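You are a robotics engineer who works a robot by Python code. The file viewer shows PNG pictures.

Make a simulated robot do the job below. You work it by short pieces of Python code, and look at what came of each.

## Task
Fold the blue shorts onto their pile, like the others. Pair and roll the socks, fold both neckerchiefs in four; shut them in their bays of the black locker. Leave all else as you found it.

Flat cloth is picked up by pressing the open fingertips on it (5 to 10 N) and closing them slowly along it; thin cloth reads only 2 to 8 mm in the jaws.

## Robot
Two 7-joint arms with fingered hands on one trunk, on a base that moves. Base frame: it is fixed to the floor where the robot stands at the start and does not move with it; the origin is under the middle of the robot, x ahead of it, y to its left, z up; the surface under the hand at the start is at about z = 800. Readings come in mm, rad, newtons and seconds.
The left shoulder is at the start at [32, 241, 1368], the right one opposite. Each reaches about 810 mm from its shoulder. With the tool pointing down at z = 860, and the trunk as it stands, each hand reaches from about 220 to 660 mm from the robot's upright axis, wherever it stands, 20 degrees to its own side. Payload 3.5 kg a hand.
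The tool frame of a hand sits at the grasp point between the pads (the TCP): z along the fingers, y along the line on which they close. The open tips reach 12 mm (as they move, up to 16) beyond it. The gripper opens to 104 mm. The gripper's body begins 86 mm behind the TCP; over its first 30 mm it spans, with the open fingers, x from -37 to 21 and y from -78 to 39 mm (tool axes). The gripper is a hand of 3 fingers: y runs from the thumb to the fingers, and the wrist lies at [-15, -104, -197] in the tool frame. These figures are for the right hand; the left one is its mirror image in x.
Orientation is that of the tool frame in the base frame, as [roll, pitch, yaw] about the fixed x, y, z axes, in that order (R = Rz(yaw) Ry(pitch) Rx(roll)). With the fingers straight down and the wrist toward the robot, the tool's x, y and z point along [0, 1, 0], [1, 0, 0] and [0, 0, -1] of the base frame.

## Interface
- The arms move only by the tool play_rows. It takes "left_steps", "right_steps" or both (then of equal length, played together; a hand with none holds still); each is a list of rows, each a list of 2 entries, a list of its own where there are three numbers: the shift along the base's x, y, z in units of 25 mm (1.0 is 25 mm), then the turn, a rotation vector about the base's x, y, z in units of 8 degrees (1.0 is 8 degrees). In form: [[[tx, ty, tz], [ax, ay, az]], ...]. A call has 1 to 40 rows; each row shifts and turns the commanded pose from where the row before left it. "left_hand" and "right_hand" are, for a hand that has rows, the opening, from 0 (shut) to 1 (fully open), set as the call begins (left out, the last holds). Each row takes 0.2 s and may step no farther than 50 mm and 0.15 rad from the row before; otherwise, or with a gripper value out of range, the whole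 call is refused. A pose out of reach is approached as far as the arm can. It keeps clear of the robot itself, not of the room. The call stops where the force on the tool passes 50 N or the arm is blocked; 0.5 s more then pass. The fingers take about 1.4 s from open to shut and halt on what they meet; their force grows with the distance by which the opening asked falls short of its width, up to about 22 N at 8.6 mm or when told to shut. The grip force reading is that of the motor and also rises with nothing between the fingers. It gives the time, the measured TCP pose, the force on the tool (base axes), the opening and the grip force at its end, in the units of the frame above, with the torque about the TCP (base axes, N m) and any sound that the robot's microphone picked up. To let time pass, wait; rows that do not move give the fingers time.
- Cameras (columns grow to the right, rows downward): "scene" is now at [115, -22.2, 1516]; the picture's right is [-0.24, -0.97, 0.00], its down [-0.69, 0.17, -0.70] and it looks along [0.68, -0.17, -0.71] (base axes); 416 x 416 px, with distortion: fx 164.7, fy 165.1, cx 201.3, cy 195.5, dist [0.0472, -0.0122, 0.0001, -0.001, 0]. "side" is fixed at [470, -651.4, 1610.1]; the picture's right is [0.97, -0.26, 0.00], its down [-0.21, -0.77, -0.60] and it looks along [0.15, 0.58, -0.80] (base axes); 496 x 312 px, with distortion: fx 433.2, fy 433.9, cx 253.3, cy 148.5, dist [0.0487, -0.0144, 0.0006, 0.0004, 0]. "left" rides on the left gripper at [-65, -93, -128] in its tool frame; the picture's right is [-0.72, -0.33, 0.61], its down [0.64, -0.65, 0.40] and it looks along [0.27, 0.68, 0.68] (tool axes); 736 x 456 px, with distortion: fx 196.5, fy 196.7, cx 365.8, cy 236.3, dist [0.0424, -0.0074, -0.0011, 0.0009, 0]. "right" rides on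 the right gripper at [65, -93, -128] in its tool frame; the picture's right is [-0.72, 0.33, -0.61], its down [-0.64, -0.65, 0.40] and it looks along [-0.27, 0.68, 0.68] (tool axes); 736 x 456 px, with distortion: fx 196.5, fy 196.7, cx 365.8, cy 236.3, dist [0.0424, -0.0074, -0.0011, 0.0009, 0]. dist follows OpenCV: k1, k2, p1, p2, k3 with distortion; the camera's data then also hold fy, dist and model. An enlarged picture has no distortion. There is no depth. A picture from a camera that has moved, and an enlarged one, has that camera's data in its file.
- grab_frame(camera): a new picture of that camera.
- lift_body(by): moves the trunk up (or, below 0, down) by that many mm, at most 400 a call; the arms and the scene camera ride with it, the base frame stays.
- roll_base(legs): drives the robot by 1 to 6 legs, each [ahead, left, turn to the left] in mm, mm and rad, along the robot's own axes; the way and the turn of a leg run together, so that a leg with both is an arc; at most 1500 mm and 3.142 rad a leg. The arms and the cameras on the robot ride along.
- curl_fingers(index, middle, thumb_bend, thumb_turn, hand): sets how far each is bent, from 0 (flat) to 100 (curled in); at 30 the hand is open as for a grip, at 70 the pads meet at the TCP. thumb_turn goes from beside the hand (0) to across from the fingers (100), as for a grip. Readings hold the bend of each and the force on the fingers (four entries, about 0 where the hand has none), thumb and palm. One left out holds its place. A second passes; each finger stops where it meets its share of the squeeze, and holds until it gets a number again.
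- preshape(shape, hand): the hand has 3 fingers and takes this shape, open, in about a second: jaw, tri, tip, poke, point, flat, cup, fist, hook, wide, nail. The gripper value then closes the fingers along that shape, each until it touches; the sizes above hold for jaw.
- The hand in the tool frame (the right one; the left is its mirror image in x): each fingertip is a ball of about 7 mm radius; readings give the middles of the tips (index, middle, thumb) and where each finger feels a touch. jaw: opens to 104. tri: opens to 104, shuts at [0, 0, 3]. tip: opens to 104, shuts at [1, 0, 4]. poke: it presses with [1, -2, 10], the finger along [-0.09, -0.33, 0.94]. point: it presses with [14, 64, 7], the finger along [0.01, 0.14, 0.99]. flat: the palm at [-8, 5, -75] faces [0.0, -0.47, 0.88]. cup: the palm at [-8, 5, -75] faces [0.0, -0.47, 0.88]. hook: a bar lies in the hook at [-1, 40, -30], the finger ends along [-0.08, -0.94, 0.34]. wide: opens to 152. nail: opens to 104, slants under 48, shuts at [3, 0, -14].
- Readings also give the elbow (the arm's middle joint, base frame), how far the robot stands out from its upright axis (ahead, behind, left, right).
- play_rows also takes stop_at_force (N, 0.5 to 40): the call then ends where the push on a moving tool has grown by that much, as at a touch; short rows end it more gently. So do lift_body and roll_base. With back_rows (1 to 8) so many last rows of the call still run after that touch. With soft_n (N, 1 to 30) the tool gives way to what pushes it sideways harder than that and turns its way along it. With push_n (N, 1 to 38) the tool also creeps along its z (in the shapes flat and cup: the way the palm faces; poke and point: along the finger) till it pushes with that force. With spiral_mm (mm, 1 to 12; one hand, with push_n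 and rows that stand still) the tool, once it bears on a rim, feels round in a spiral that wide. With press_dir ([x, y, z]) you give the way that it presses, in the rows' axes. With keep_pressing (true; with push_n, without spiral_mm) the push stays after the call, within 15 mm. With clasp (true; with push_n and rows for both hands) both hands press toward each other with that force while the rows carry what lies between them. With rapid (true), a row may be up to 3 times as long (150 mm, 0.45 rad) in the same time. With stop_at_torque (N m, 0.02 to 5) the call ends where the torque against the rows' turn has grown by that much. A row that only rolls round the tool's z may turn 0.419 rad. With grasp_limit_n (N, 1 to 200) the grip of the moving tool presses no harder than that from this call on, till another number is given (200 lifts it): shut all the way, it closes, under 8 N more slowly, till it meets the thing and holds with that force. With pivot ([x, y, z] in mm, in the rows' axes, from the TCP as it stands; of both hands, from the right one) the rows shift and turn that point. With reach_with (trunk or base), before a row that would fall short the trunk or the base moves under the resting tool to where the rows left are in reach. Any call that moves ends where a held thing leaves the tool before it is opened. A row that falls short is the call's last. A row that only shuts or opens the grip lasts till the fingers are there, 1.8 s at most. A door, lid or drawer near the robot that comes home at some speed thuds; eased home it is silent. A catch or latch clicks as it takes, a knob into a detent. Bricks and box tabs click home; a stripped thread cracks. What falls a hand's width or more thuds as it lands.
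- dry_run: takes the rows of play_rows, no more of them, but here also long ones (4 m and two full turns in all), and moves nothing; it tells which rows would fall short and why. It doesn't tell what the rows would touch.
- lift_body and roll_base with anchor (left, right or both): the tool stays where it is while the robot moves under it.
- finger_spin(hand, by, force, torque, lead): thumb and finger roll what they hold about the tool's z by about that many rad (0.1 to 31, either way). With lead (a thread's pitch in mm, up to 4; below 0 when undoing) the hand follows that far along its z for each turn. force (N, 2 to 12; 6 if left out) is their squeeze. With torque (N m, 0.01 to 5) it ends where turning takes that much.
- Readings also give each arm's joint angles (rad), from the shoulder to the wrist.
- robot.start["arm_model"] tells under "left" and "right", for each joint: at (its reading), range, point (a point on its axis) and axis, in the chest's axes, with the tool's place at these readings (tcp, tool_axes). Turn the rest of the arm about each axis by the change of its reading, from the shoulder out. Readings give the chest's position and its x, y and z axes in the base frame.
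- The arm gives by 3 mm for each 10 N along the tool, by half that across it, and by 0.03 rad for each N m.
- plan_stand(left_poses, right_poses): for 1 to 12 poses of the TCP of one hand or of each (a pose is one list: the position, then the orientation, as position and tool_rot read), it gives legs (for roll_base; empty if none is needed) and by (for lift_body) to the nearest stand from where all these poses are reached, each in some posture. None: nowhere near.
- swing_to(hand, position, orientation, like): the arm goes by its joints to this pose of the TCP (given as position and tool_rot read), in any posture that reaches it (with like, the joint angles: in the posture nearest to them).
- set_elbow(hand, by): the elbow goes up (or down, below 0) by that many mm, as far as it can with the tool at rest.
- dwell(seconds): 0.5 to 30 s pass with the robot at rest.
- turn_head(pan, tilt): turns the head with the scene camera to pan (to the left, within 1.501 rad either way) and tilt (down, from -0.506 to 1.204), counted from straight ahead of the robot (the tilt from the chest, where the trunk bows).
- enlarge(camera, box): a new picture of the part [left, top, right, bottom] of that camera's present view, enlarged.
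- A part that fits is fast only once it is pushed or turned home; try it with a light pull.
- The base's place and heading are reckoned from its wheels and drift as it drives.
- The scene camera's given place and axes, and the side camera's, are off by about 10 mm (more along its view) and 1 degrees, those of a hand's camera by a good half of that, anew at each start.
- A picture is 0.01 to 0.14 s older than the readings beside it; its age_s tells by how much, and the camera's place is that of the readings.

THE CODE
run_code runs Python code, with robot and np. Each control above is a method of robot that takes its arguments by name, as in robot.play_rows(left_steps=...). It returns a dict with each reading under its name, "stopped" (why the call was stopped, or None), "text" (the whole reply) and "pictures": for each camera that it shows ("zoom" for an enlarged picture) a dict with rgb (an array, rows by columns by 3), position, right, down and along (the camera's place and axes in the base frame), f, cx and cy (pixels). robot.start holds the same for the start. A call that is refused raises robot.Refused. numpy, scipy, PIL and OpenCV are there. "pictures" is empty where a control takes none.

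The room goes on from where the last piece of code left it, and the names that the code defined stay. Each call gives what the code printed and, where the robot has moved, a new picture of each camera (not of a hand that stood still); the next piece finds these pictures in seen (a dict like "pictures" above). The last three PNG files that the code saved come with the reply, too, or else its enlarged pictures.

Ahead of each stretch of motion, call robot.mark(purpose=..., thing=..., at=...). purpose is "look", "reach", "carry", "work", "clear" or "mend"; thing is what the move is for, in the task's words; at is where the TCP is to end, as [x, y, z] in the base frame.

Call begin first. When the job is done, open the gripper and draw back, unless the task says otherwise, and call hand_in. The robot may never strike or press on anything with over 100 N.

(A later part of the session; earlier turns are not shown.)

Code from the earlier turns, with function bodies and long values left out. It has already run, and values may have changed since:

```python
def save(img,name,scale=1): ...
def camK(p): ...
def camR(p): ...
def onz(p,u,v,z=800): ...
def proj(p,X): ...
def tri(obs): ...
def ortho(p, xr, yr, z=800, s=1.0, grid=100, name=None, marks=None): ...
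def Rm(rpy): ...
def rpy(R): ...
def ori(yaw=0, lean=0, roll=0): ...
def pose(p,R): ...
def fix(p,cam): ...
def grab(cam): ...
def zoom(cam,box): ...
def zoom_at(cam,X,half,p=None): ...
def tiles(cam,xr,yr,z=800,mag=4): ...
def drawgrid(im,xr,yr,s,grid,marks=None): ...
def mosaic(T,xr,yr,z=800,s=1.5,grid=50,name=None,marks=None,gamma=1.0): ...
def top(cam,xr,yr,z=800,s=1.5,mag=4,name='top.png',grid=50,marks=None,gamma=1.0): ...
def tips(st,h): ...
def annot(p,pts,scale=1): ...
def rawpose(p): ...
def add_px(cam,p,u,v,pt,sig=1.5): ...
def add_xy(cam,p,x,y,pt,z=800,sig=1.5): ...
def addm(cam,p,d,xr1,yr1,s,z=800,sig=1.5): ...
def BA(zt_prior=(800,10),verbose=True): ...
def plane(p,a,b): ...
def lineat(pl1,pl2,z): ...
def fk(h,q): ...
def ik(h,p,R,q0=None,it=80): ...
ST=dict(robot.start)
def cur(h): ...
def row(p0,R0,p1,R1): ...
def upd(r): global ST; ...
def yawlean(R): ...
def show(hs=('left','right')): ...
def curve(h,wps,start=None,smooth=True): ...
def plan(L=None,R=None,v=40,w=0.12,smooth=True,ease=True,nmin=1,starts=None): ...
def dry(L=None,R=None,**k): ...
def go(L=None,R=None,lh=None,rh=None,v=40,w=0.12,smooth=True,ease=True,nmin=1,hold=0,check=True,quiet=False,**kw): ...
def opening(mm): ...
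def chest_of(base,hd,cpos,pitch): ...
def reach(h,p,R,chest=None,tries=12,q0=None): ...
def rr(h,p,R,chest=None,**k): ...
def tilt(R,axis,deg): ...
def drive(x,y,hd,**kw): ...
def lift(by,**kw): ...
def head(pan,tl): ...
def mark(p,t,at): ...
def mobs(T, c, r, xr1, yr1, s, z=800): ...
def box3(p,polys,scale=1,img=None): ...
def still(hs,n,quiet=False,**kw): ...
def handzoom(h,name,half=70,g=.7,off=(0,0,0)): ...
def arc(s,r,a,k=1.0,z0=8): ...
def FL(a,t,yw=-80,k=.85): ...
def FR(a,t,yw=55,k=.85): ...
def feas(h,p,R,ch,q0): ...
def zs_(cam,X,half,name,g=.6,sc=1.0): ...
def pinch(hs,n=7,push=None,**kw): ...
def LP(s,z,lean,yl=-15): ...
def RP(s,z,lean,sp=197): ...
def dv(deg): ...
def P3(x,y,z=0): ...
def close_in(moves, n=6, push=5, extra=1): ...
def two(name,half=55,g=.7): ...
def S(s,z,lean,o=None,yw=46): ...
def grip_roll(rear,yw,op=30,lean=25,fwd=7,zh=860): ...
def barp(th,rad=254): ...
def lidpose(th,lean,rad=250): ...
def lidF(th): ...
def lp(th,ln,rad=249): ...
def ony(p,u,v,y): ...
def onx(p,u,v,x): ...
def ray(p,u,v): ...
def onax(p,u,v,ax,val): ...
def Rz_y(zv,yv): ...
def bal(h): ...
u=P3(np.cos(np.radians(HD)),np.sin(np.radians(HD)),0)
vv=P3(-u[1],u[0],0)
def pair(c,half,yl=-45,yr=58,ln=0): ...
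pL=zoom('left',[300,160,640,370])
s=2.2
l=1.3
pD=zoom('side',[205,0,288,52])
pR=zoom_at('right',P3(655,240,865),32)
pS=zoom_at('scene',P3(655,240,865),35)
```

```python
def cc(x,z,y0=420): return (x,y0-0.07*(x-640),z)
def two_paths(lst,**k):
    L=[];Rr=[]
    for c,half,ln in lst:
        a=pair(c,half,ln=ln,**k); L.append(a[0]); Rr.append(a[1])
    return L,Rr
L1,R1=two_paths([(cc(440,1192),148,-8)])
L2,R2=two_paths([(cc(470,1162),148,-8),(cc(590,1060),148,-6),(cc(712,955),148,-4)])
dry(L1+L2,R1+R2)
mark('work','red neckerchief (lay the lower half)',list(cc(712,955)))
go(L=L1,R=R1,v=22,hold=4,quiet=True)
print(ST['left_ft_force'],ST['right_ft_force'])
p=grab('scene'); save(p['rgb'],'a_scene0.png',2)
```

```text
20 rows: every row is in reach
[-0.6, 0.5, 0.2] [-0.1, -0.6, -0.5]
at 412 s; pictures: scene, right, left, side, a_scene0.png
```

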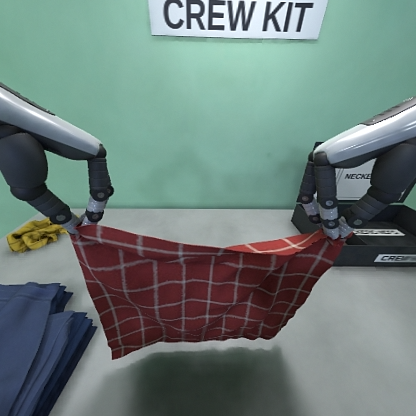

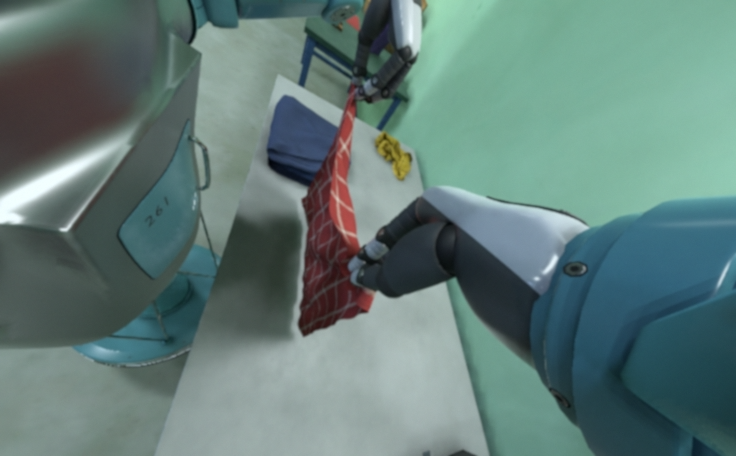

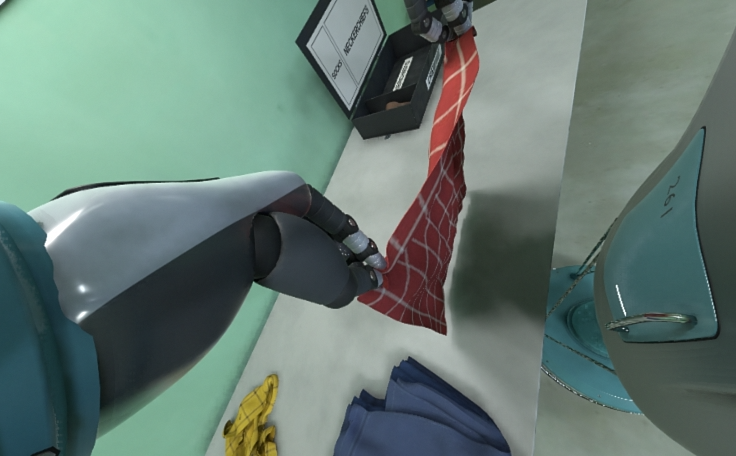

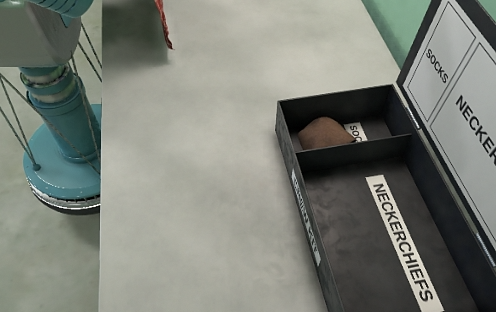

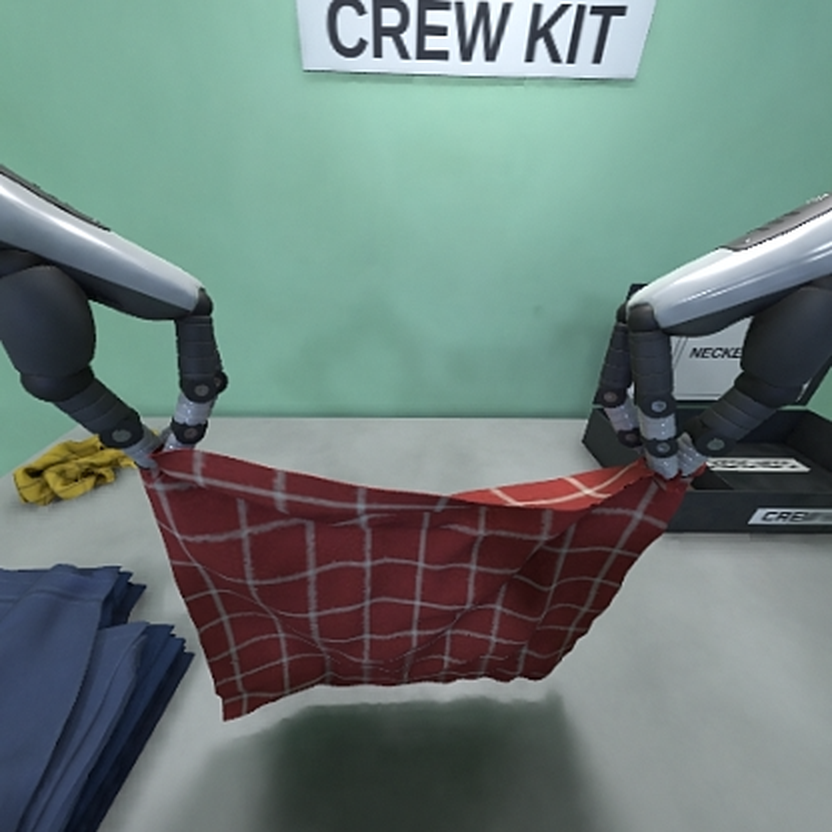

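```python
L2,R2=two_paths([(cc(475,1160),150,-8),(cc(595,1058),151,-6),(cc(712,955),151,-4)])
go(L=L2,R=R2,v=26,w=.1)
head(0.0,0.78)
top('scene',(400,850),(150,680),z=803,s=1.7,mag=4,name='top.png',grid=50,gamma=0.8)
zs_('side',P3(540,250,810),45,'a_side.png',0.8,2)
```

```text
t 417.3 stopped: None base [82.6, 461.0, -0.071] chest [144.8, 458.4, 1149.3]
left [721.1 565.7 949.6] yaw -45 z [-0.07, 0.01, -1.0] F [-0.1, 0.2, -0.9] w 0.0 gf 22.0 ff [0.1, 0.0, 0.1, 0.0, 0.0, 0.1] q [1.496, 0.543, -1.103, 1.309, 1.333, -1.239, -0.033]
right [702.8 264.6 955.9] yaw 58 z [-0.07, 0.0, -1.0] F [0.2, 0.4, 0.0] w 0.0 gf 22.0 ff [0.1, 0.0, 0.1, 0.1, 0.0, 0.0] q [1.655, 0.531, -1.34, 1.072, 1.792, -1.201, -0.588]
["left joints allow a turn about the tool's z of: [0.873, -2.269]", "right joints allow a turn about the tool's z of: [2.618, -0.349]"]
at 418 s; pictures: scene, right, left, side, top.png, a_side.png
```

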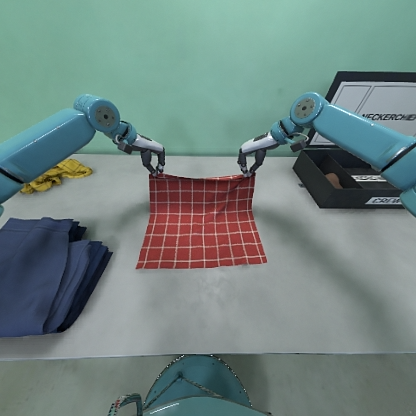

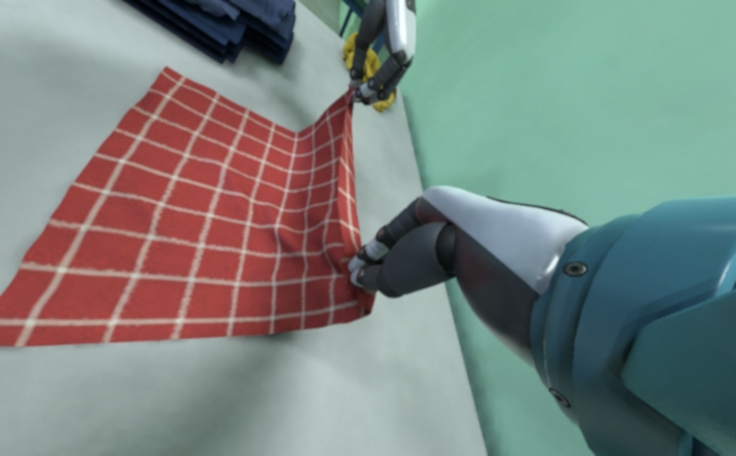

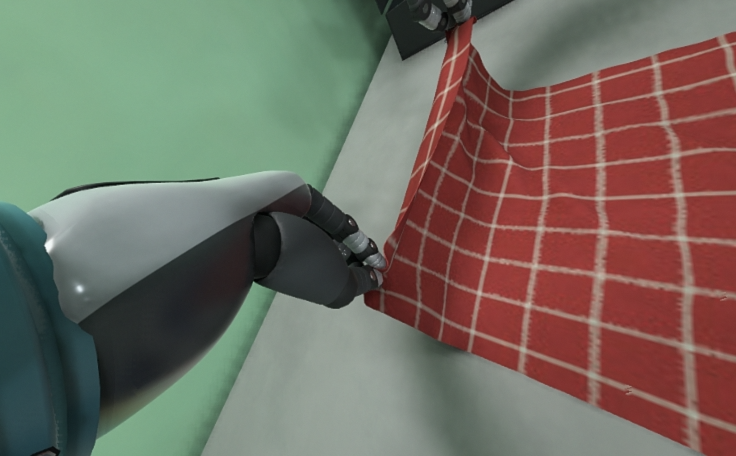

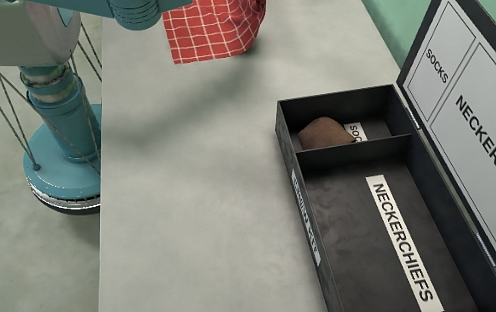

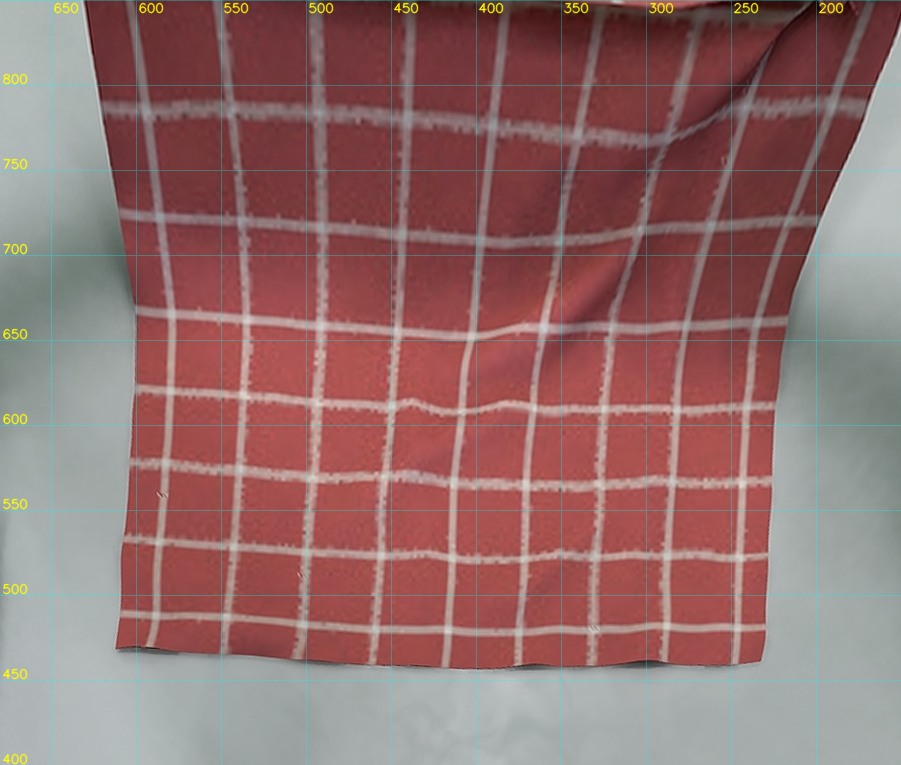

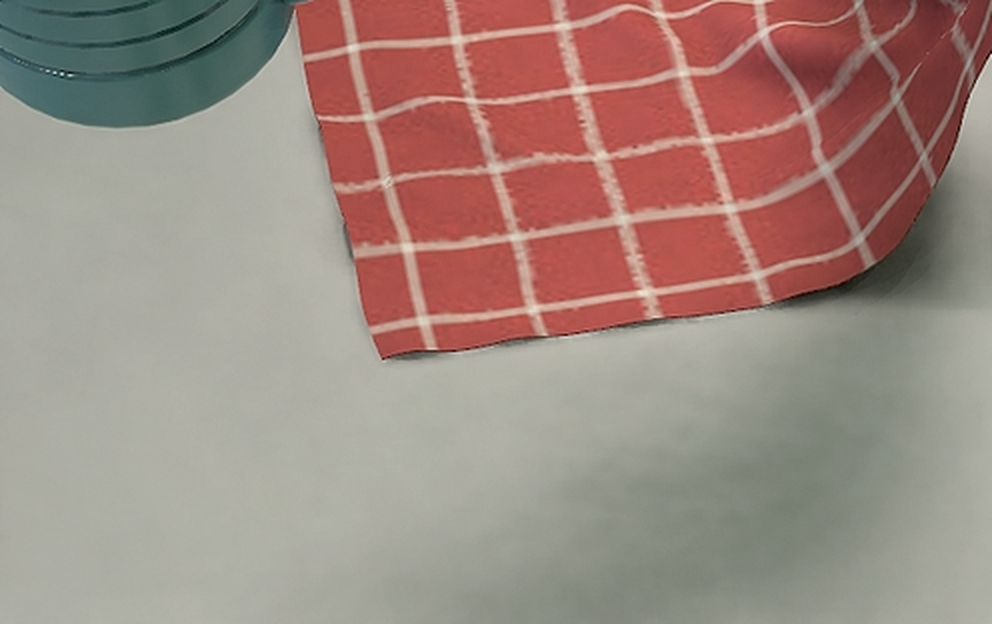

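```python
pR=zoom('right',[120,40,220,102]); save(pR['rgb'],'a_right0.png',1)
TL=P3(507,584,0); TR=P3(499,284,0)
def LR(dx,z,ln=0,TL_=None,TR_=None):
    a=TL if TL_ is None else TL_; b=TR if TR_ is None else TR_
    return (a+u*dx+P3(0,0,z),tilt(ori(-45,0),vv,-ln)),(b+u*dx+P3(0,0,z),tilt(ori(58,0),vv,-ln))
lst=[LR(150,950,0),LR(90,897,3),LR(32,846,3)]
mark('work','red neckerchief (first fold)',[503,434,816])
go(L=[a for a,b in lst],R=[b for a,b in lst],v=22,w=.1)
top('scene',(420,740),(190,660),z=803,s=2,mag=4,name='top.png',grid=50,gamma=0.8)
pL=zoom_at('left',P3(490,600,815),75); save(pL['rgb'],'a_left.png',1.3)
pR=zoom_at('right',P3(485,255,815),75); save(pR['rgb'],'a_right.png',1.3)
```

```text
t 421.3 stopped: None base [82.6, 461.0, -0.071] chest [145.7, 457.7, 1147.4]
left [539.8 581.4 847.6] yaw -45 z [0.06, -0.0, -1.0] F [0.3, -0.5, -0.3] w 0.0 gf 21.6 ff [0.0, 0.1, 0.0, 0.0, 0.0, 0.1] q [1.084, 0.983, -1.196, 2.239, 0.812, -1.038, 0.524]
right [530.9 280.2 844.8] yaw 58 z [0.05, -0.01, -1.0] F [-1.1, 0.0, -0.3] w 0.0 gf 22.4 ff [0.0, 0.0, 0.0, 0.1, 0.0, 0.1] q [1.41, 1.002, -1.524, 2.066, 1.246, -0.782, 0.009]
["left joints allow a turn about the tool's z of: [3.665, -1.222]", "right joints allow a turn about the tool's z of: [2.618, -3.142]"]
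at 421 s; pictures: scene, right, left, side, top.png, a_left.png, a_right.png
```

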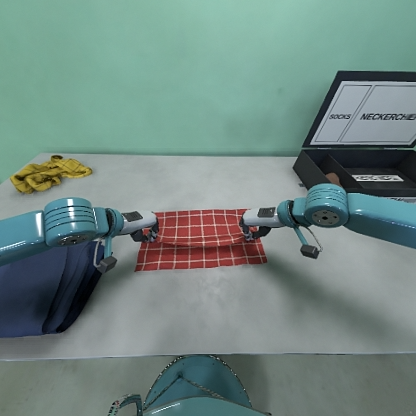

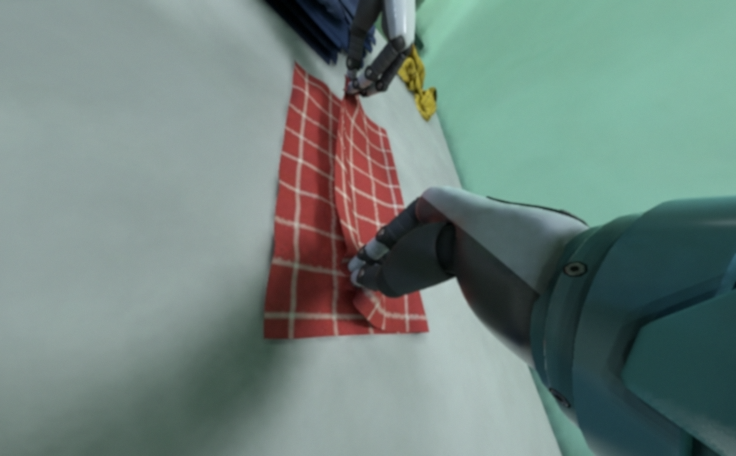

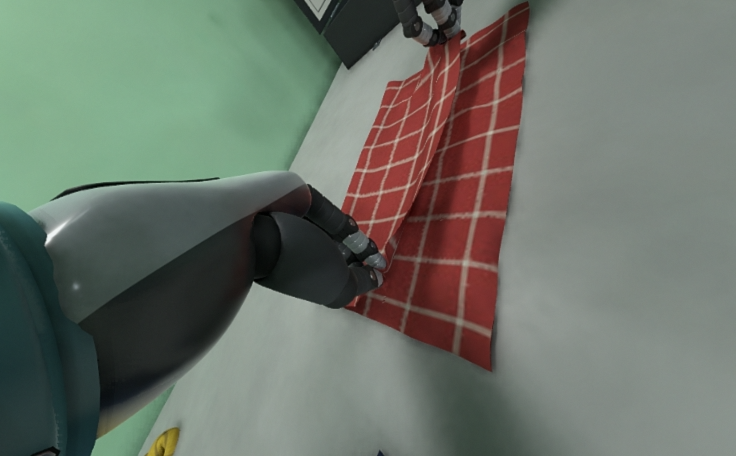

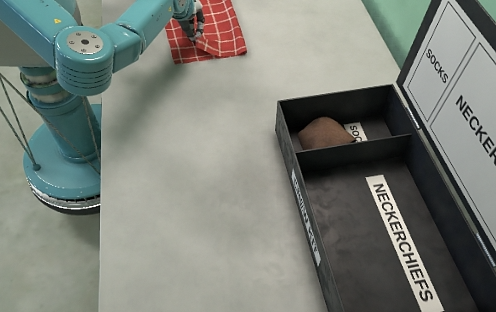

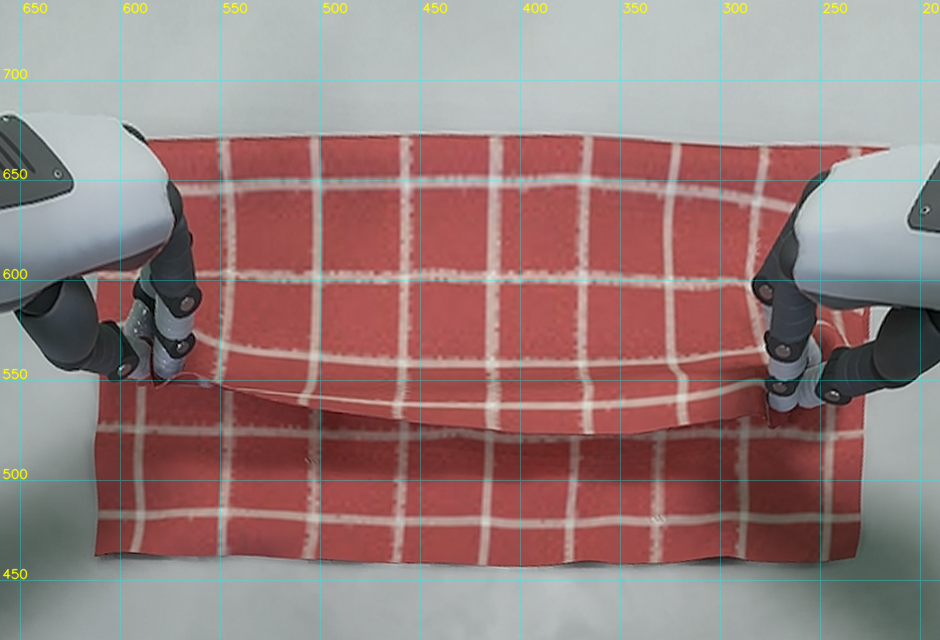

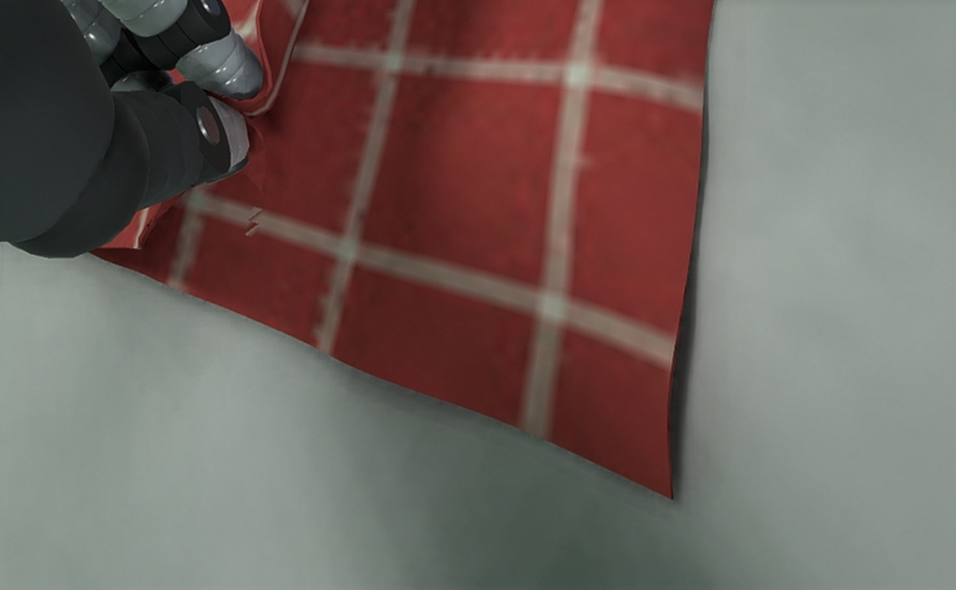

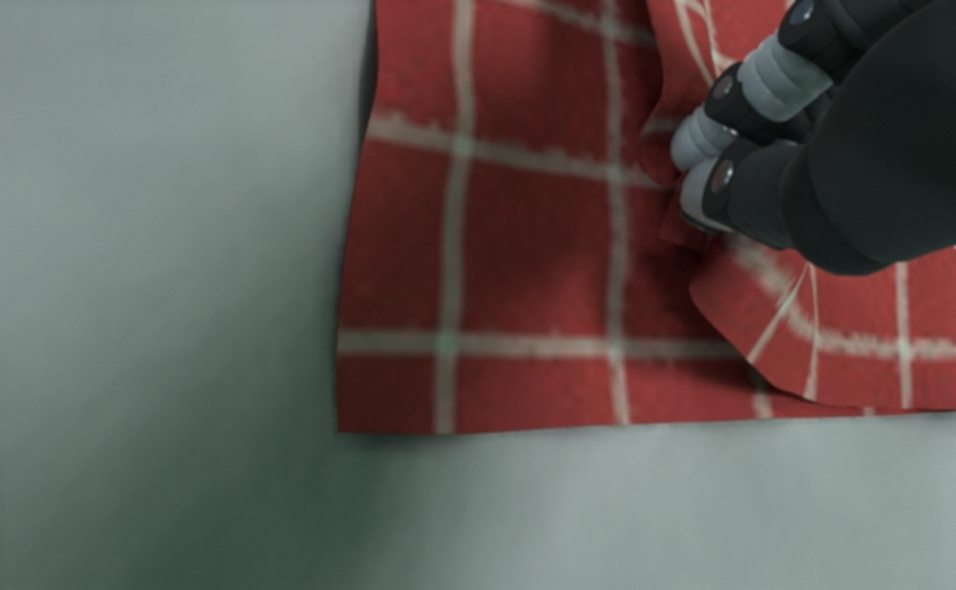

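```python
BL=onz(pL,672/1.3,498/1.3,803); BR=onz(pR,338/1.3,431/1.3,803); print(BL,BR)
TL=P3(503,584,0); TR=P3(494,284,0)
lst=[LR(10,826,2),LR(0,817,1)]
go(L=[a for a,b in lst],R=[b for a,b in lst],v=12,w=.1)
top('scene',(420,740),(190,660),z=806,s=2,mag=4,name='top.png',grid=50,gamma=0.8)
pL=zoom_at('left',P3(495,590,810),65); save(pL['rgb'],'a_left.png',1.3)
pR=zoom_at('right',P3(488,268,810),65); save(pR['rgb'],'a_right.png',1.3)
```

```text
[462.7 620.5 803. ] [466.5 233.7 803. ]
t 422.8 stopped: None base [82.6, 461.0, -0.071] chest [145.5, 457.7, 1147.4]
left [504.7 585.4 817. ] yaw -45 z [0.02, 0.0, -1.0] F [-0.1, -0.4, 0.1] w 0.0 gf 22.0 ff [0.1, 0.0, 0.0, 0.1, 0.0, 0.0] q [0.979, 1.018, -1.225, 2.302, 0.707, -1.016, 0.59]
right [493.  284.1 817.7] yaw 58 z [0.02, -0.0, -1.0] F [-0.5, -0.4, 0.3] w 0.0 gf 22.1 ff [0.0, 0.0, 0.1, 0.0, 0.0, 0.1] q [1.323, 1.042, -1.55, 2.154, 1.121, -0.752, 0.094]
["left joints allow a turn about the tool's z of: [3.84, -1.222]", "right joints allow a turn about the tool's z of: [1.571, -3.316]"]
at 423 s; pictures: scene, right, left, side, top.png, a_left.png, a_right.png
```

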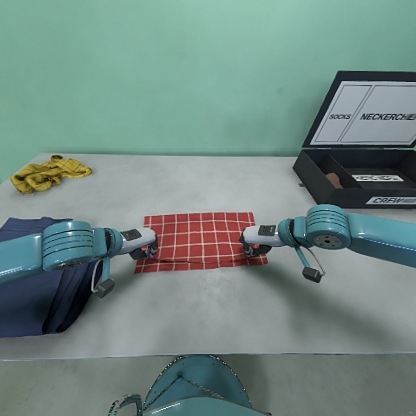

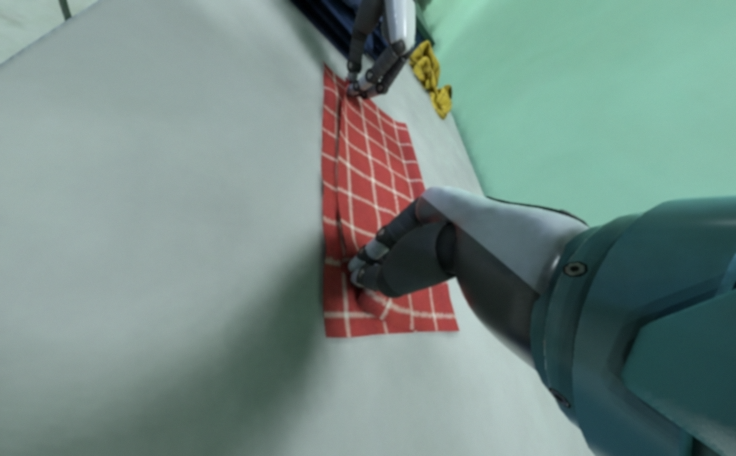

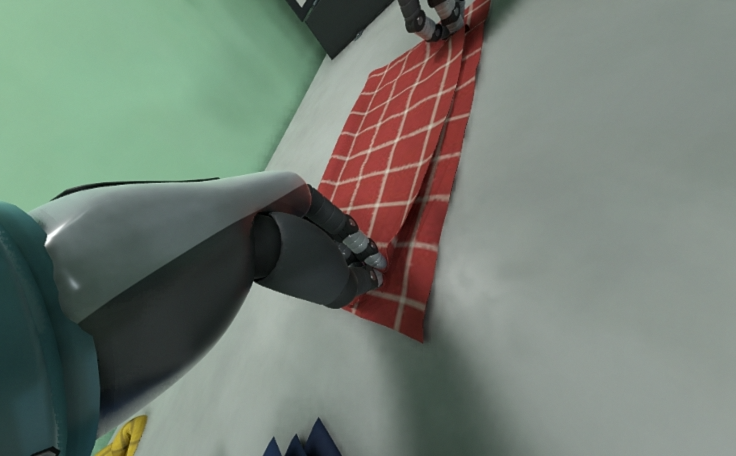

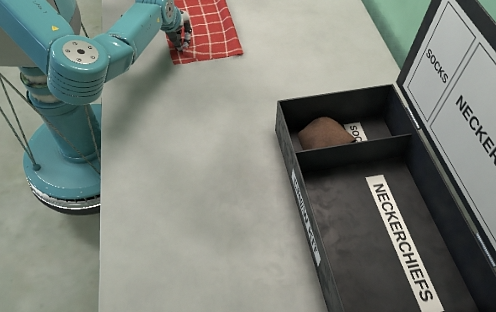

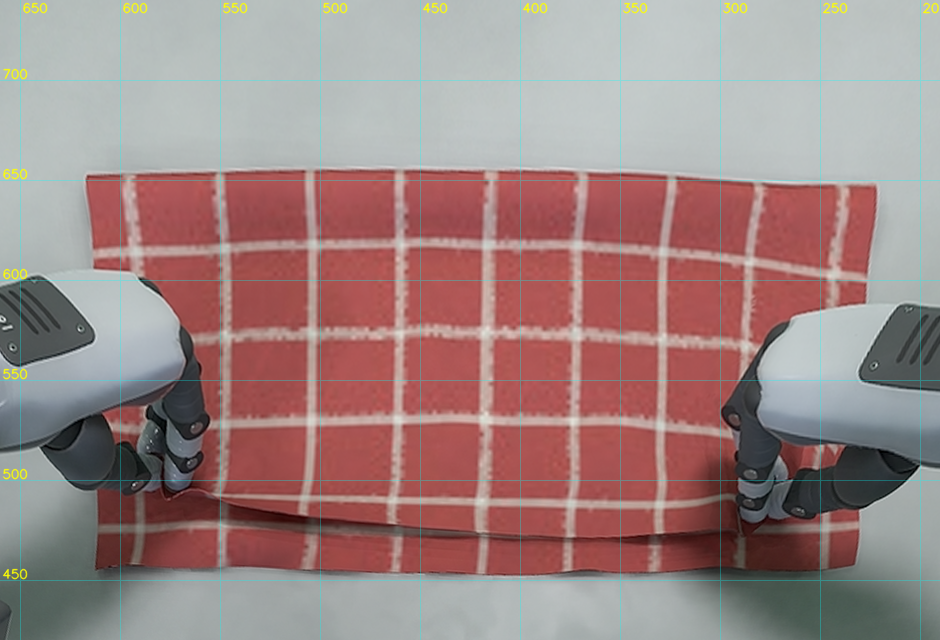

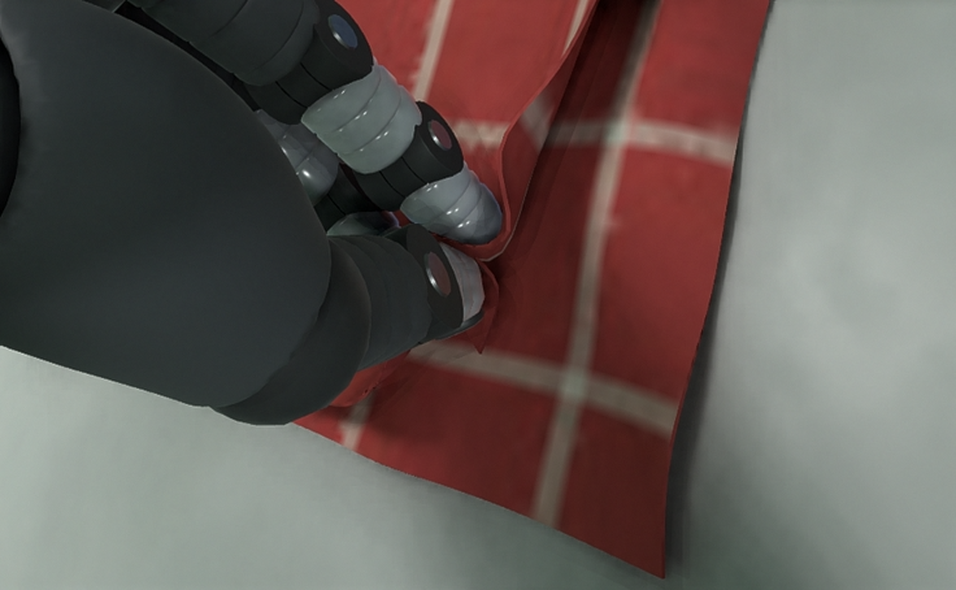

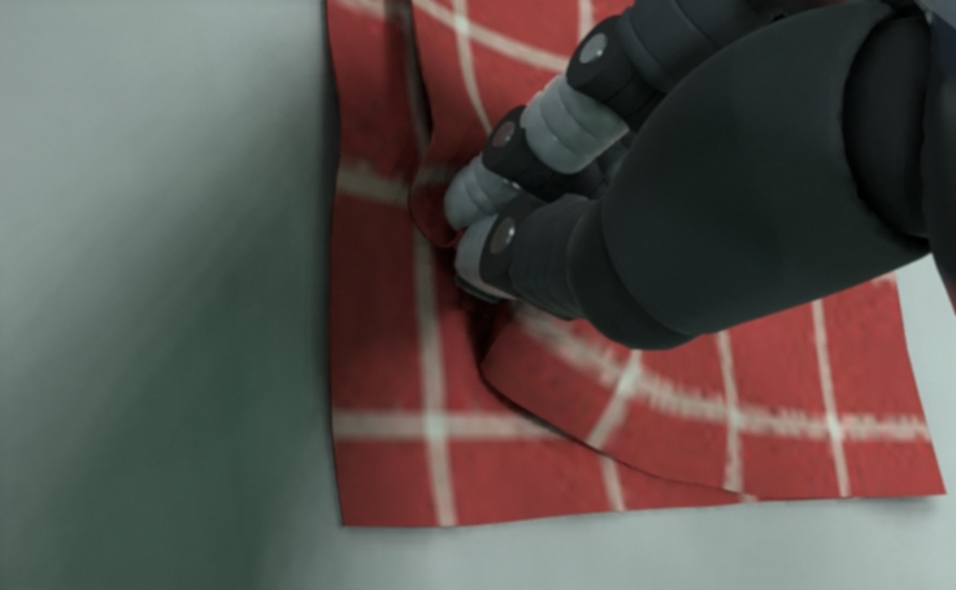

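```python
TL=P3(496,586,0); TR=P3(490,283,0)
a=(TL+P3(0,0,815),ori(-45,2.5)); b=(TR+P3(0,0,815.5),ori(58,2.5))
go(L=[a],R=[b],v=6,quiet=True)
still(['left','right'],4,push_n=3)
bal('left');bal('right')
mark('clear','red neckerchief',[493,434,815])
r=robot.curl_fingers(hand='left',thumb_bend=44); upd(r)
r=robot.curl_fingers(hand='right',thumb_bend=40); upd(r)
show(['left','right']); print(ST['left_fingertips'],ST['right_fingertips'])
pL=zoom_at('left',P3(485,595,810),65); save(pL['rgb'],'a_left.png',1.3)
pR=zoom_at('right',P3(482,262,810),65); save(pR['rgb'],'a_right.png',1.3)
```

```text
t 424.8 stopped: None base [82.6, 461.0, -0.071] chest [145.3, 457.7, 1147.5]
left [496.1 585.2 814.6] yaw -45 z [0.03, -0.03, -1.0] F [0.0, -0.3, 2.4] w 0.0 gf 22.9 ff [0.1, 0.0, 0.0, 0.0, 0.1, 0.1] q [0.937, 1.045, -1.222, 2.328, 0.658, -0.97, 0.613]
right [490.9 283.4 815.2] yaw 58 z [0.02, 0.04, -1.0] F [0.6, 0.0, 4.4] w 0.0 gf 22.4 ff [0.1, 0.1, 0.1, 0.1, 0.0, 0.0] q [1.304, 1.066, -1.55, 2.143, 1.157, -0.689, 0.047]
["left joints allow a turn about the tool's z of: [3.84, -1.222]", "right joints allow a turn about the tool's z of: [2.443, -3.316]"]
left torque about tool x 0.01 Fz 2.4 tips z [810.9 812.3 813.4] [0.1, 0.0, 0.0, 0.0, 0.1, 0.1]
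right torque about tool x 0.02 Fz 4.4 tips z [811.  812.4 812.4] [0.1, 0.1, 0.1, 0.1, 0.0, 0.0]
t 427.3 stopped: None base [82.6, 461.0, -0.071] chest [145.6, 457.7, 1147.4]
left [496.9 585.1 812.7] yaw -45 z [0.03, -0.03, -1.0] F [-0.5, -0.5, 0.2] w 15.7 gf 0.1 ff [0.1, 0.1, 0.1, 0.0, 0.0, 0.1] q [0.935, 1.044, -1.223, 2.328, 0.658, -0.97, 0.613]
right [491.2 283.2 812.9] yaw 58 z [0.02, 0.04, -1.0] F [0.5, -0.1, -0.7] w 16.9 gf 0.1 ff [0.1, 0.1, 0.0, 0.0, 0.1, 0.0] q [1.302, 1.066, -1.552, 2.142, 1.154, -0.689, 0.049]
[[-3.7, -13.2, -5.2], [9.9, -3.8, -0.6], [6.4, -41.4, 2.6]] [[4.3, -18.4, -6.4], [-11.2, -5.2, -1.0], [-8.3, -46.0, 2.8]]
at 427 s; pictures: scene, right, left, side, a_left.png, a_right.png
```

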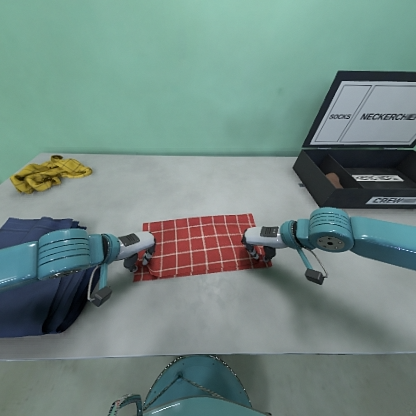

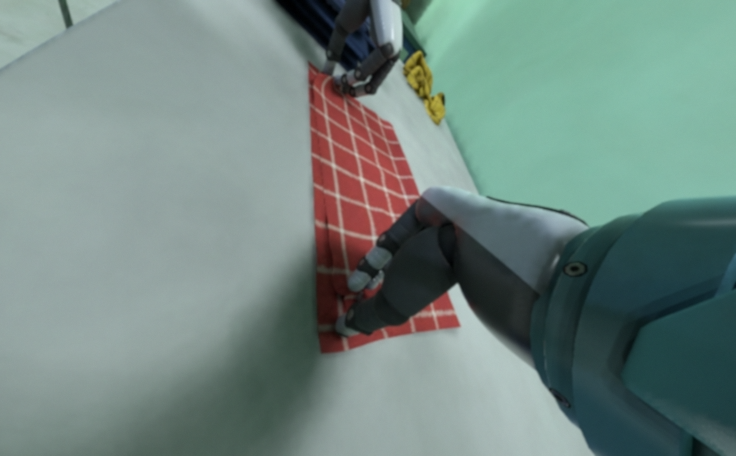

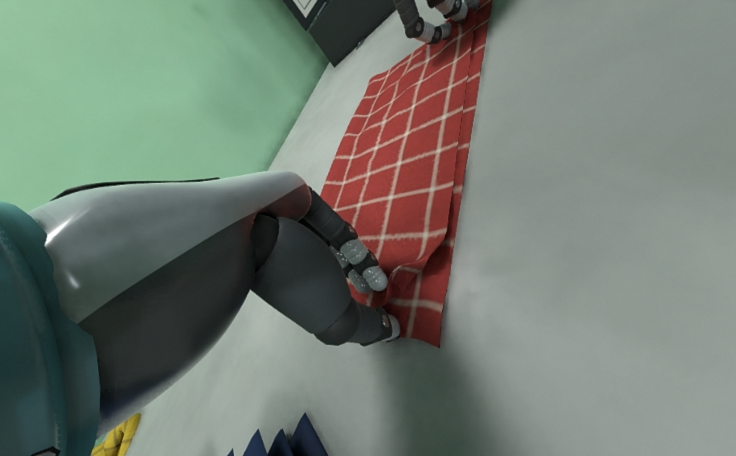

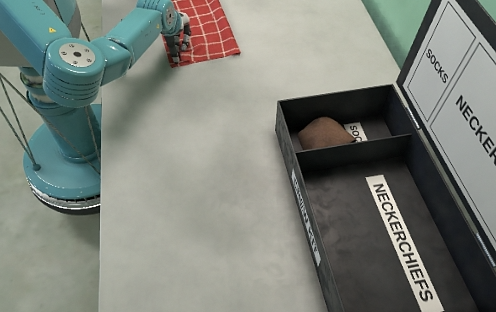

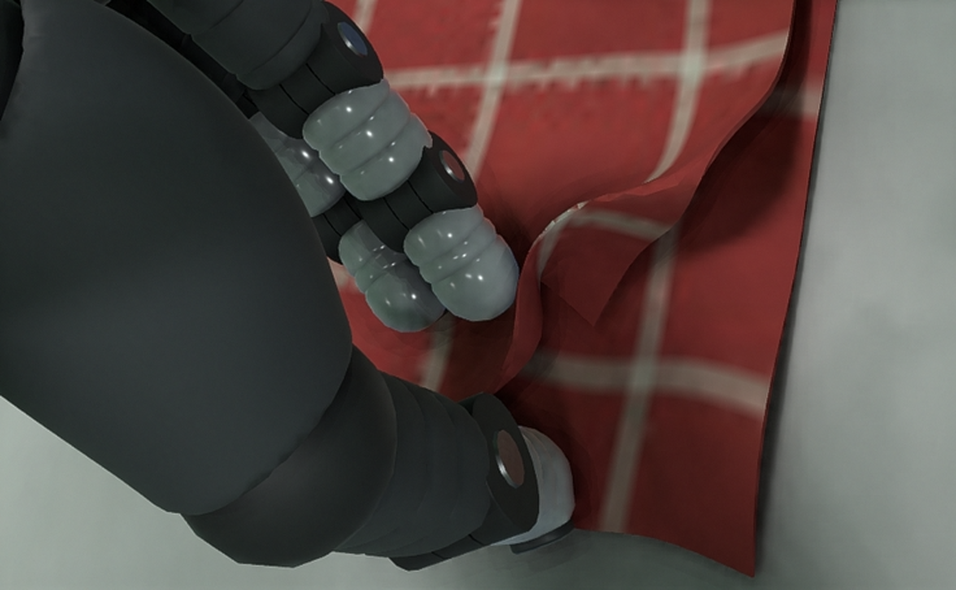

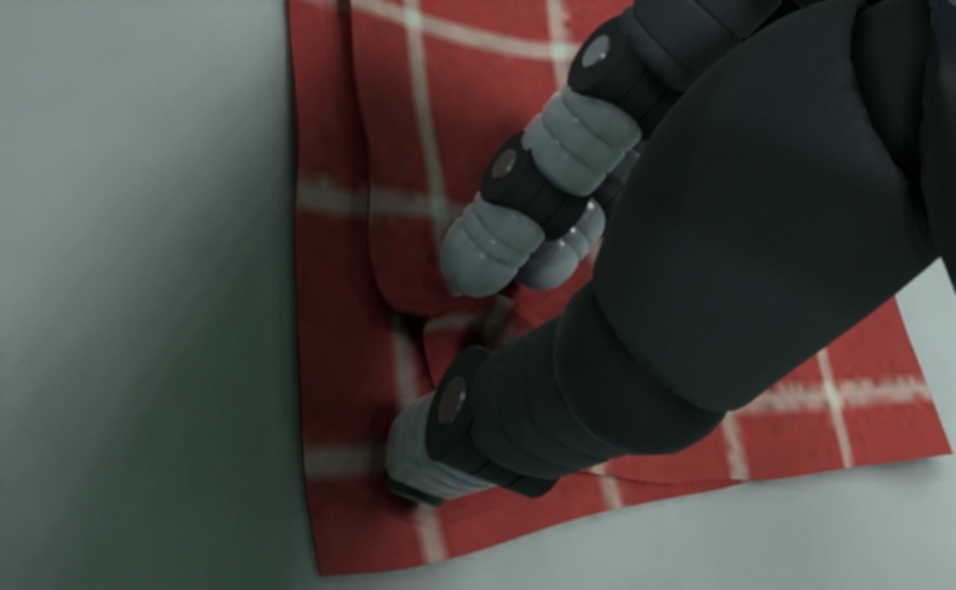

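```python
go(L=[(P3(497,587,838),ori(-45,2)),(P3(505,610,880),ori(-45,2))],R=[(P3(491,282,838),ori(58,2)),(P3(500,240,880),ori(58,2))],v=20,quiet=True)
top('scene',(400,700),(190,660),z=805,s=2.1,mag=4,name='top.png',grid=50,gamma=0.8)
pL=zoom_at('left',P3(480,585,808),55); save(pL['rgb'],'a_left.png',1.3)
pR=zoom_at('right',P3(482,262,808),55); save(pR['rgb'],'a_right.png',1.3)
```

```text
at 428 s; pictures: scene, right, left, side, top.png, a_left.png, a_right.png
```

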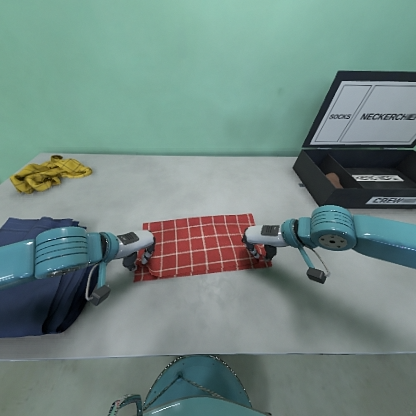

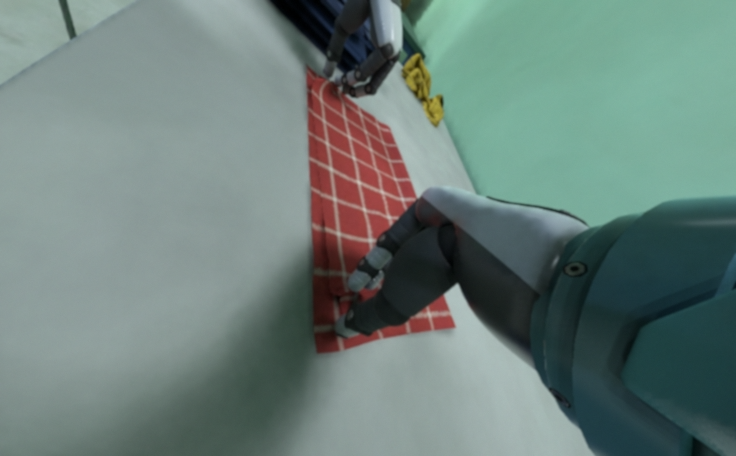

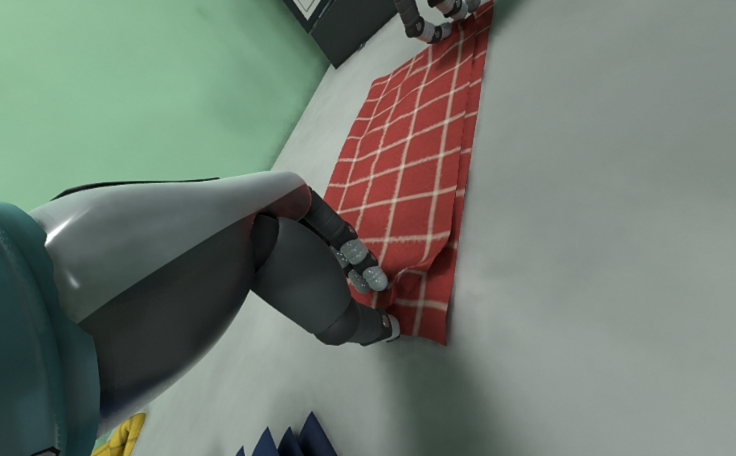

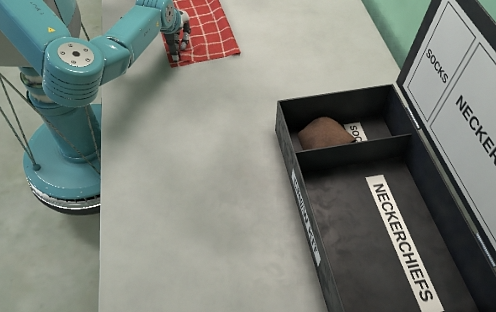

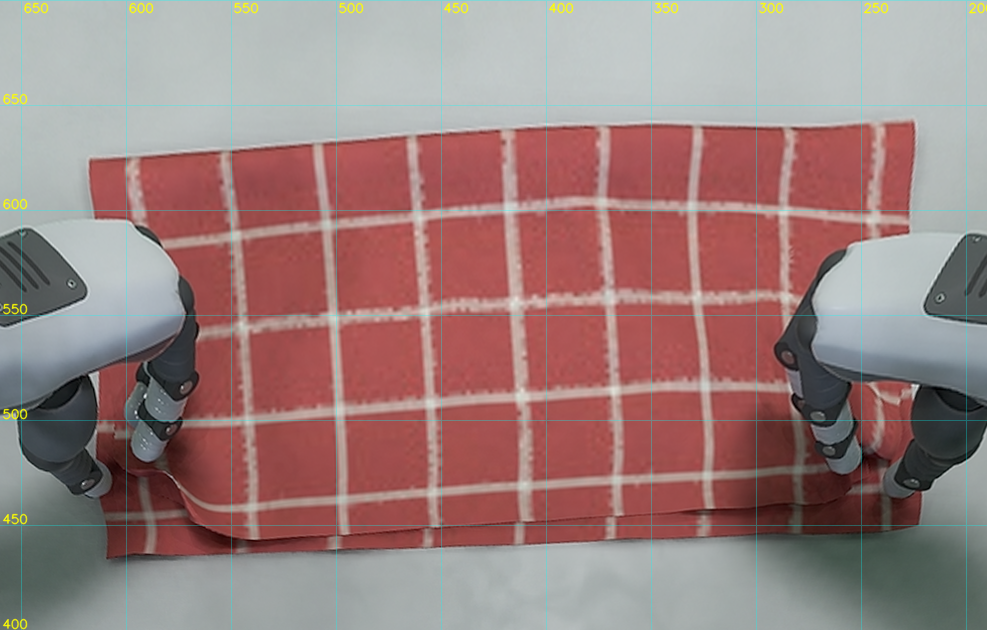

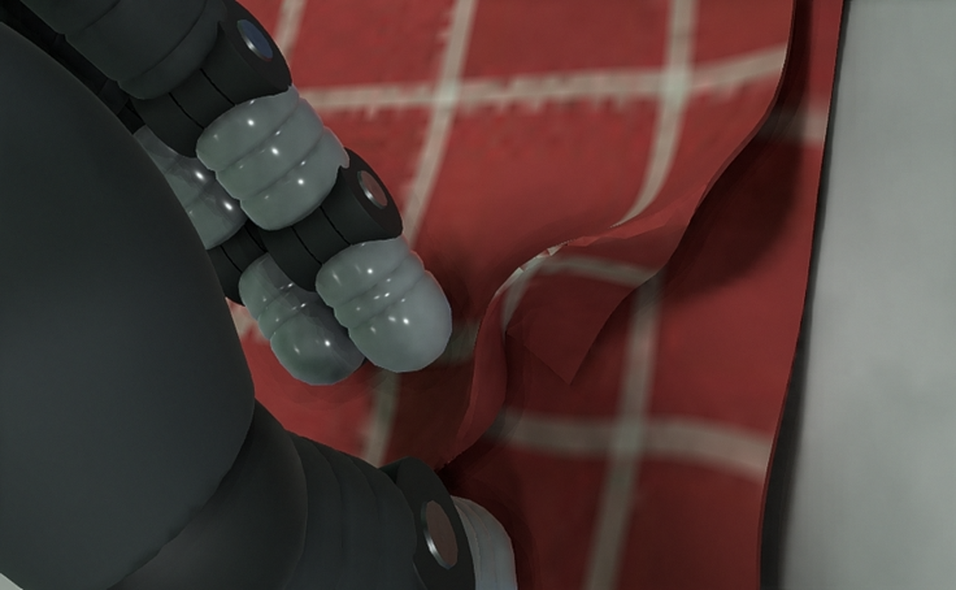

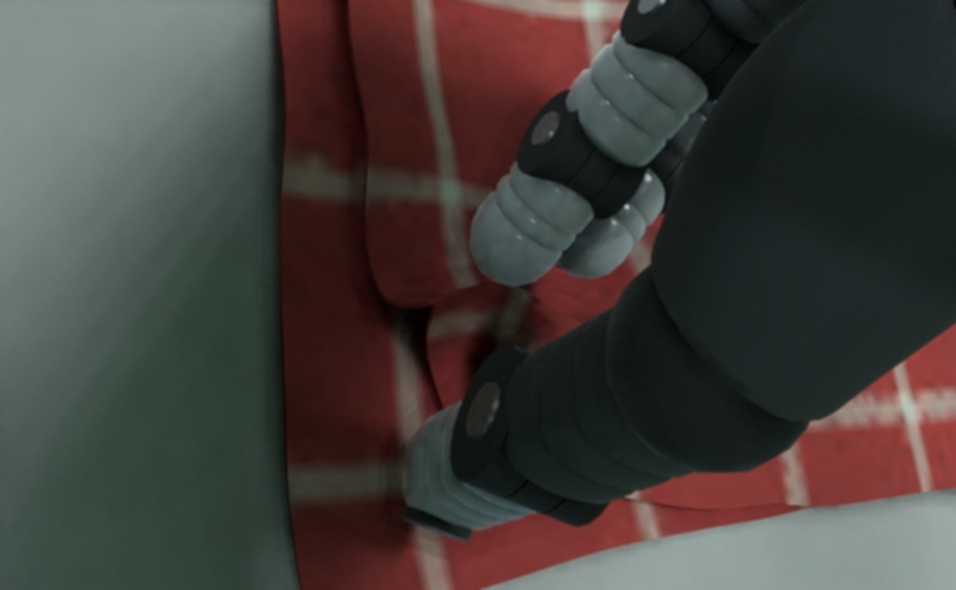

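```python
show(['left','right']); print(ST['text'][:400])
```

```text
t 428.2 stopped: stopped in row 3 (left hand): the held thing left the tool; the commanded pose is now the measured one base [82.6, 461.0, -0.071] chest [145.7, 457.7, 1147.4]
left [495.5 585.8 819. ] yaw -45 z [0.03, -0.03, -1.0] F [0.4, -0.1, -0.3] w 15.7 gf 0.1 ff [0.0, 0.0, 0.1, 0.0, 0.1, 0.0] q [0.944, 1.049, -1.213, 2.339, 0.675, -0.983, 0.611]
right [490.9 282.8 819.9] yaw 58 z [0.02, 0.04, -1.0] F [-0.1, -0.2, 0.1] w 17.8 gf 0.1 ff [0.0, 0.0, 0.1, 0.0, 0.1, 0.0] q [1.309, 1.072, -1.539, 2.154, 1.166, -0.703, 0.049]
["left joints allow a turn about the tool's z of: [3.84, -1.222]", "right joints allow a turn about the tool's z of: [2.443, -3.316]", 'stopped in row 3 (left hand): the held thing left the tool; the commanded pose is now the measured one']
t: 428.2
left_position: [495.5, 585.8, 819.0]
left_tool_rot: [3.101, 0.0, 0.785]
left_ft_force: [0.4, -0.1, -0.3]
left_ft_torque: [0.02, 0.03, 0.0]
left_grip_width: 15.7
left_grip_force: 0.1
left_shape: fingers
left_bend: [77.0, 74.0, 56.0, 100.0]
left_finger forces: [0.0, 0.0, 0.1, 0.0, 0.1, 0.0]
left_fingertips: [[-3.7, -13.2, -5.2], [9.9, -3.8, -0.6], [6.4, -41.4, 2.6]]
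left_joint angles: [0.94
at 428 s; pictures: none, as the robot has not moved
```

```python
mark('mend','red neckerchief (smooth the two upper corners)',[440,430,820])
pl,pr=cur('left')[0],cur('right')[0]
go(L=[(pl+P3(0,0,5),ori(-42,-5))],R=[(pr+P3(0,0,5),ori(57,-5))],lh=opening(32),rh=opening(32),nmin=3,quiet=True)
print(tips(ST,'left'),tips(ST,'right'))
pL=zoom_at('left',P3(475,590,808),60); save(pL['rgb'],'a_left.png',1.3)
pR=zoom_at('right',P3(478,262,808),60); save(pR['rgb'],'a_right.png',1.3)
Lp=[(P3(490,588,819.5),ori(-40,-6)),(P3(436,620,819.5),ori(-40,-6)),(P3(428,626,850),ori(-40,-10))]
Rp=[(P3(487,277,819.5),ori(57,-6)),(P3(446,216,819.5),ori(57,-6)),(P3(440,205,850),ori(57,-10))]
dry(Lp,Rp)
```

```text
[[508.5 566.4 818.7]
 [520.1 578.7 818.6]
 [478.1 601.8 823.1]] [[496.5 302.2 818.7]
 [511.  295.1 818.6]
 [479.1 265.9 823. ]]
5 rows: left hand would fall short: row 4, 5 (row 4: joint 4 at its end (1 is at the shoulder); short by 11.0 mm and 0.017 rad; the last pose is in reach with the trunk moved by 50.0 mm; with reach_with the robot looks for a place from which the rows are in reach)
at 429 s; pictures: scene, right, left, side, a_left.png, a_right.png
```

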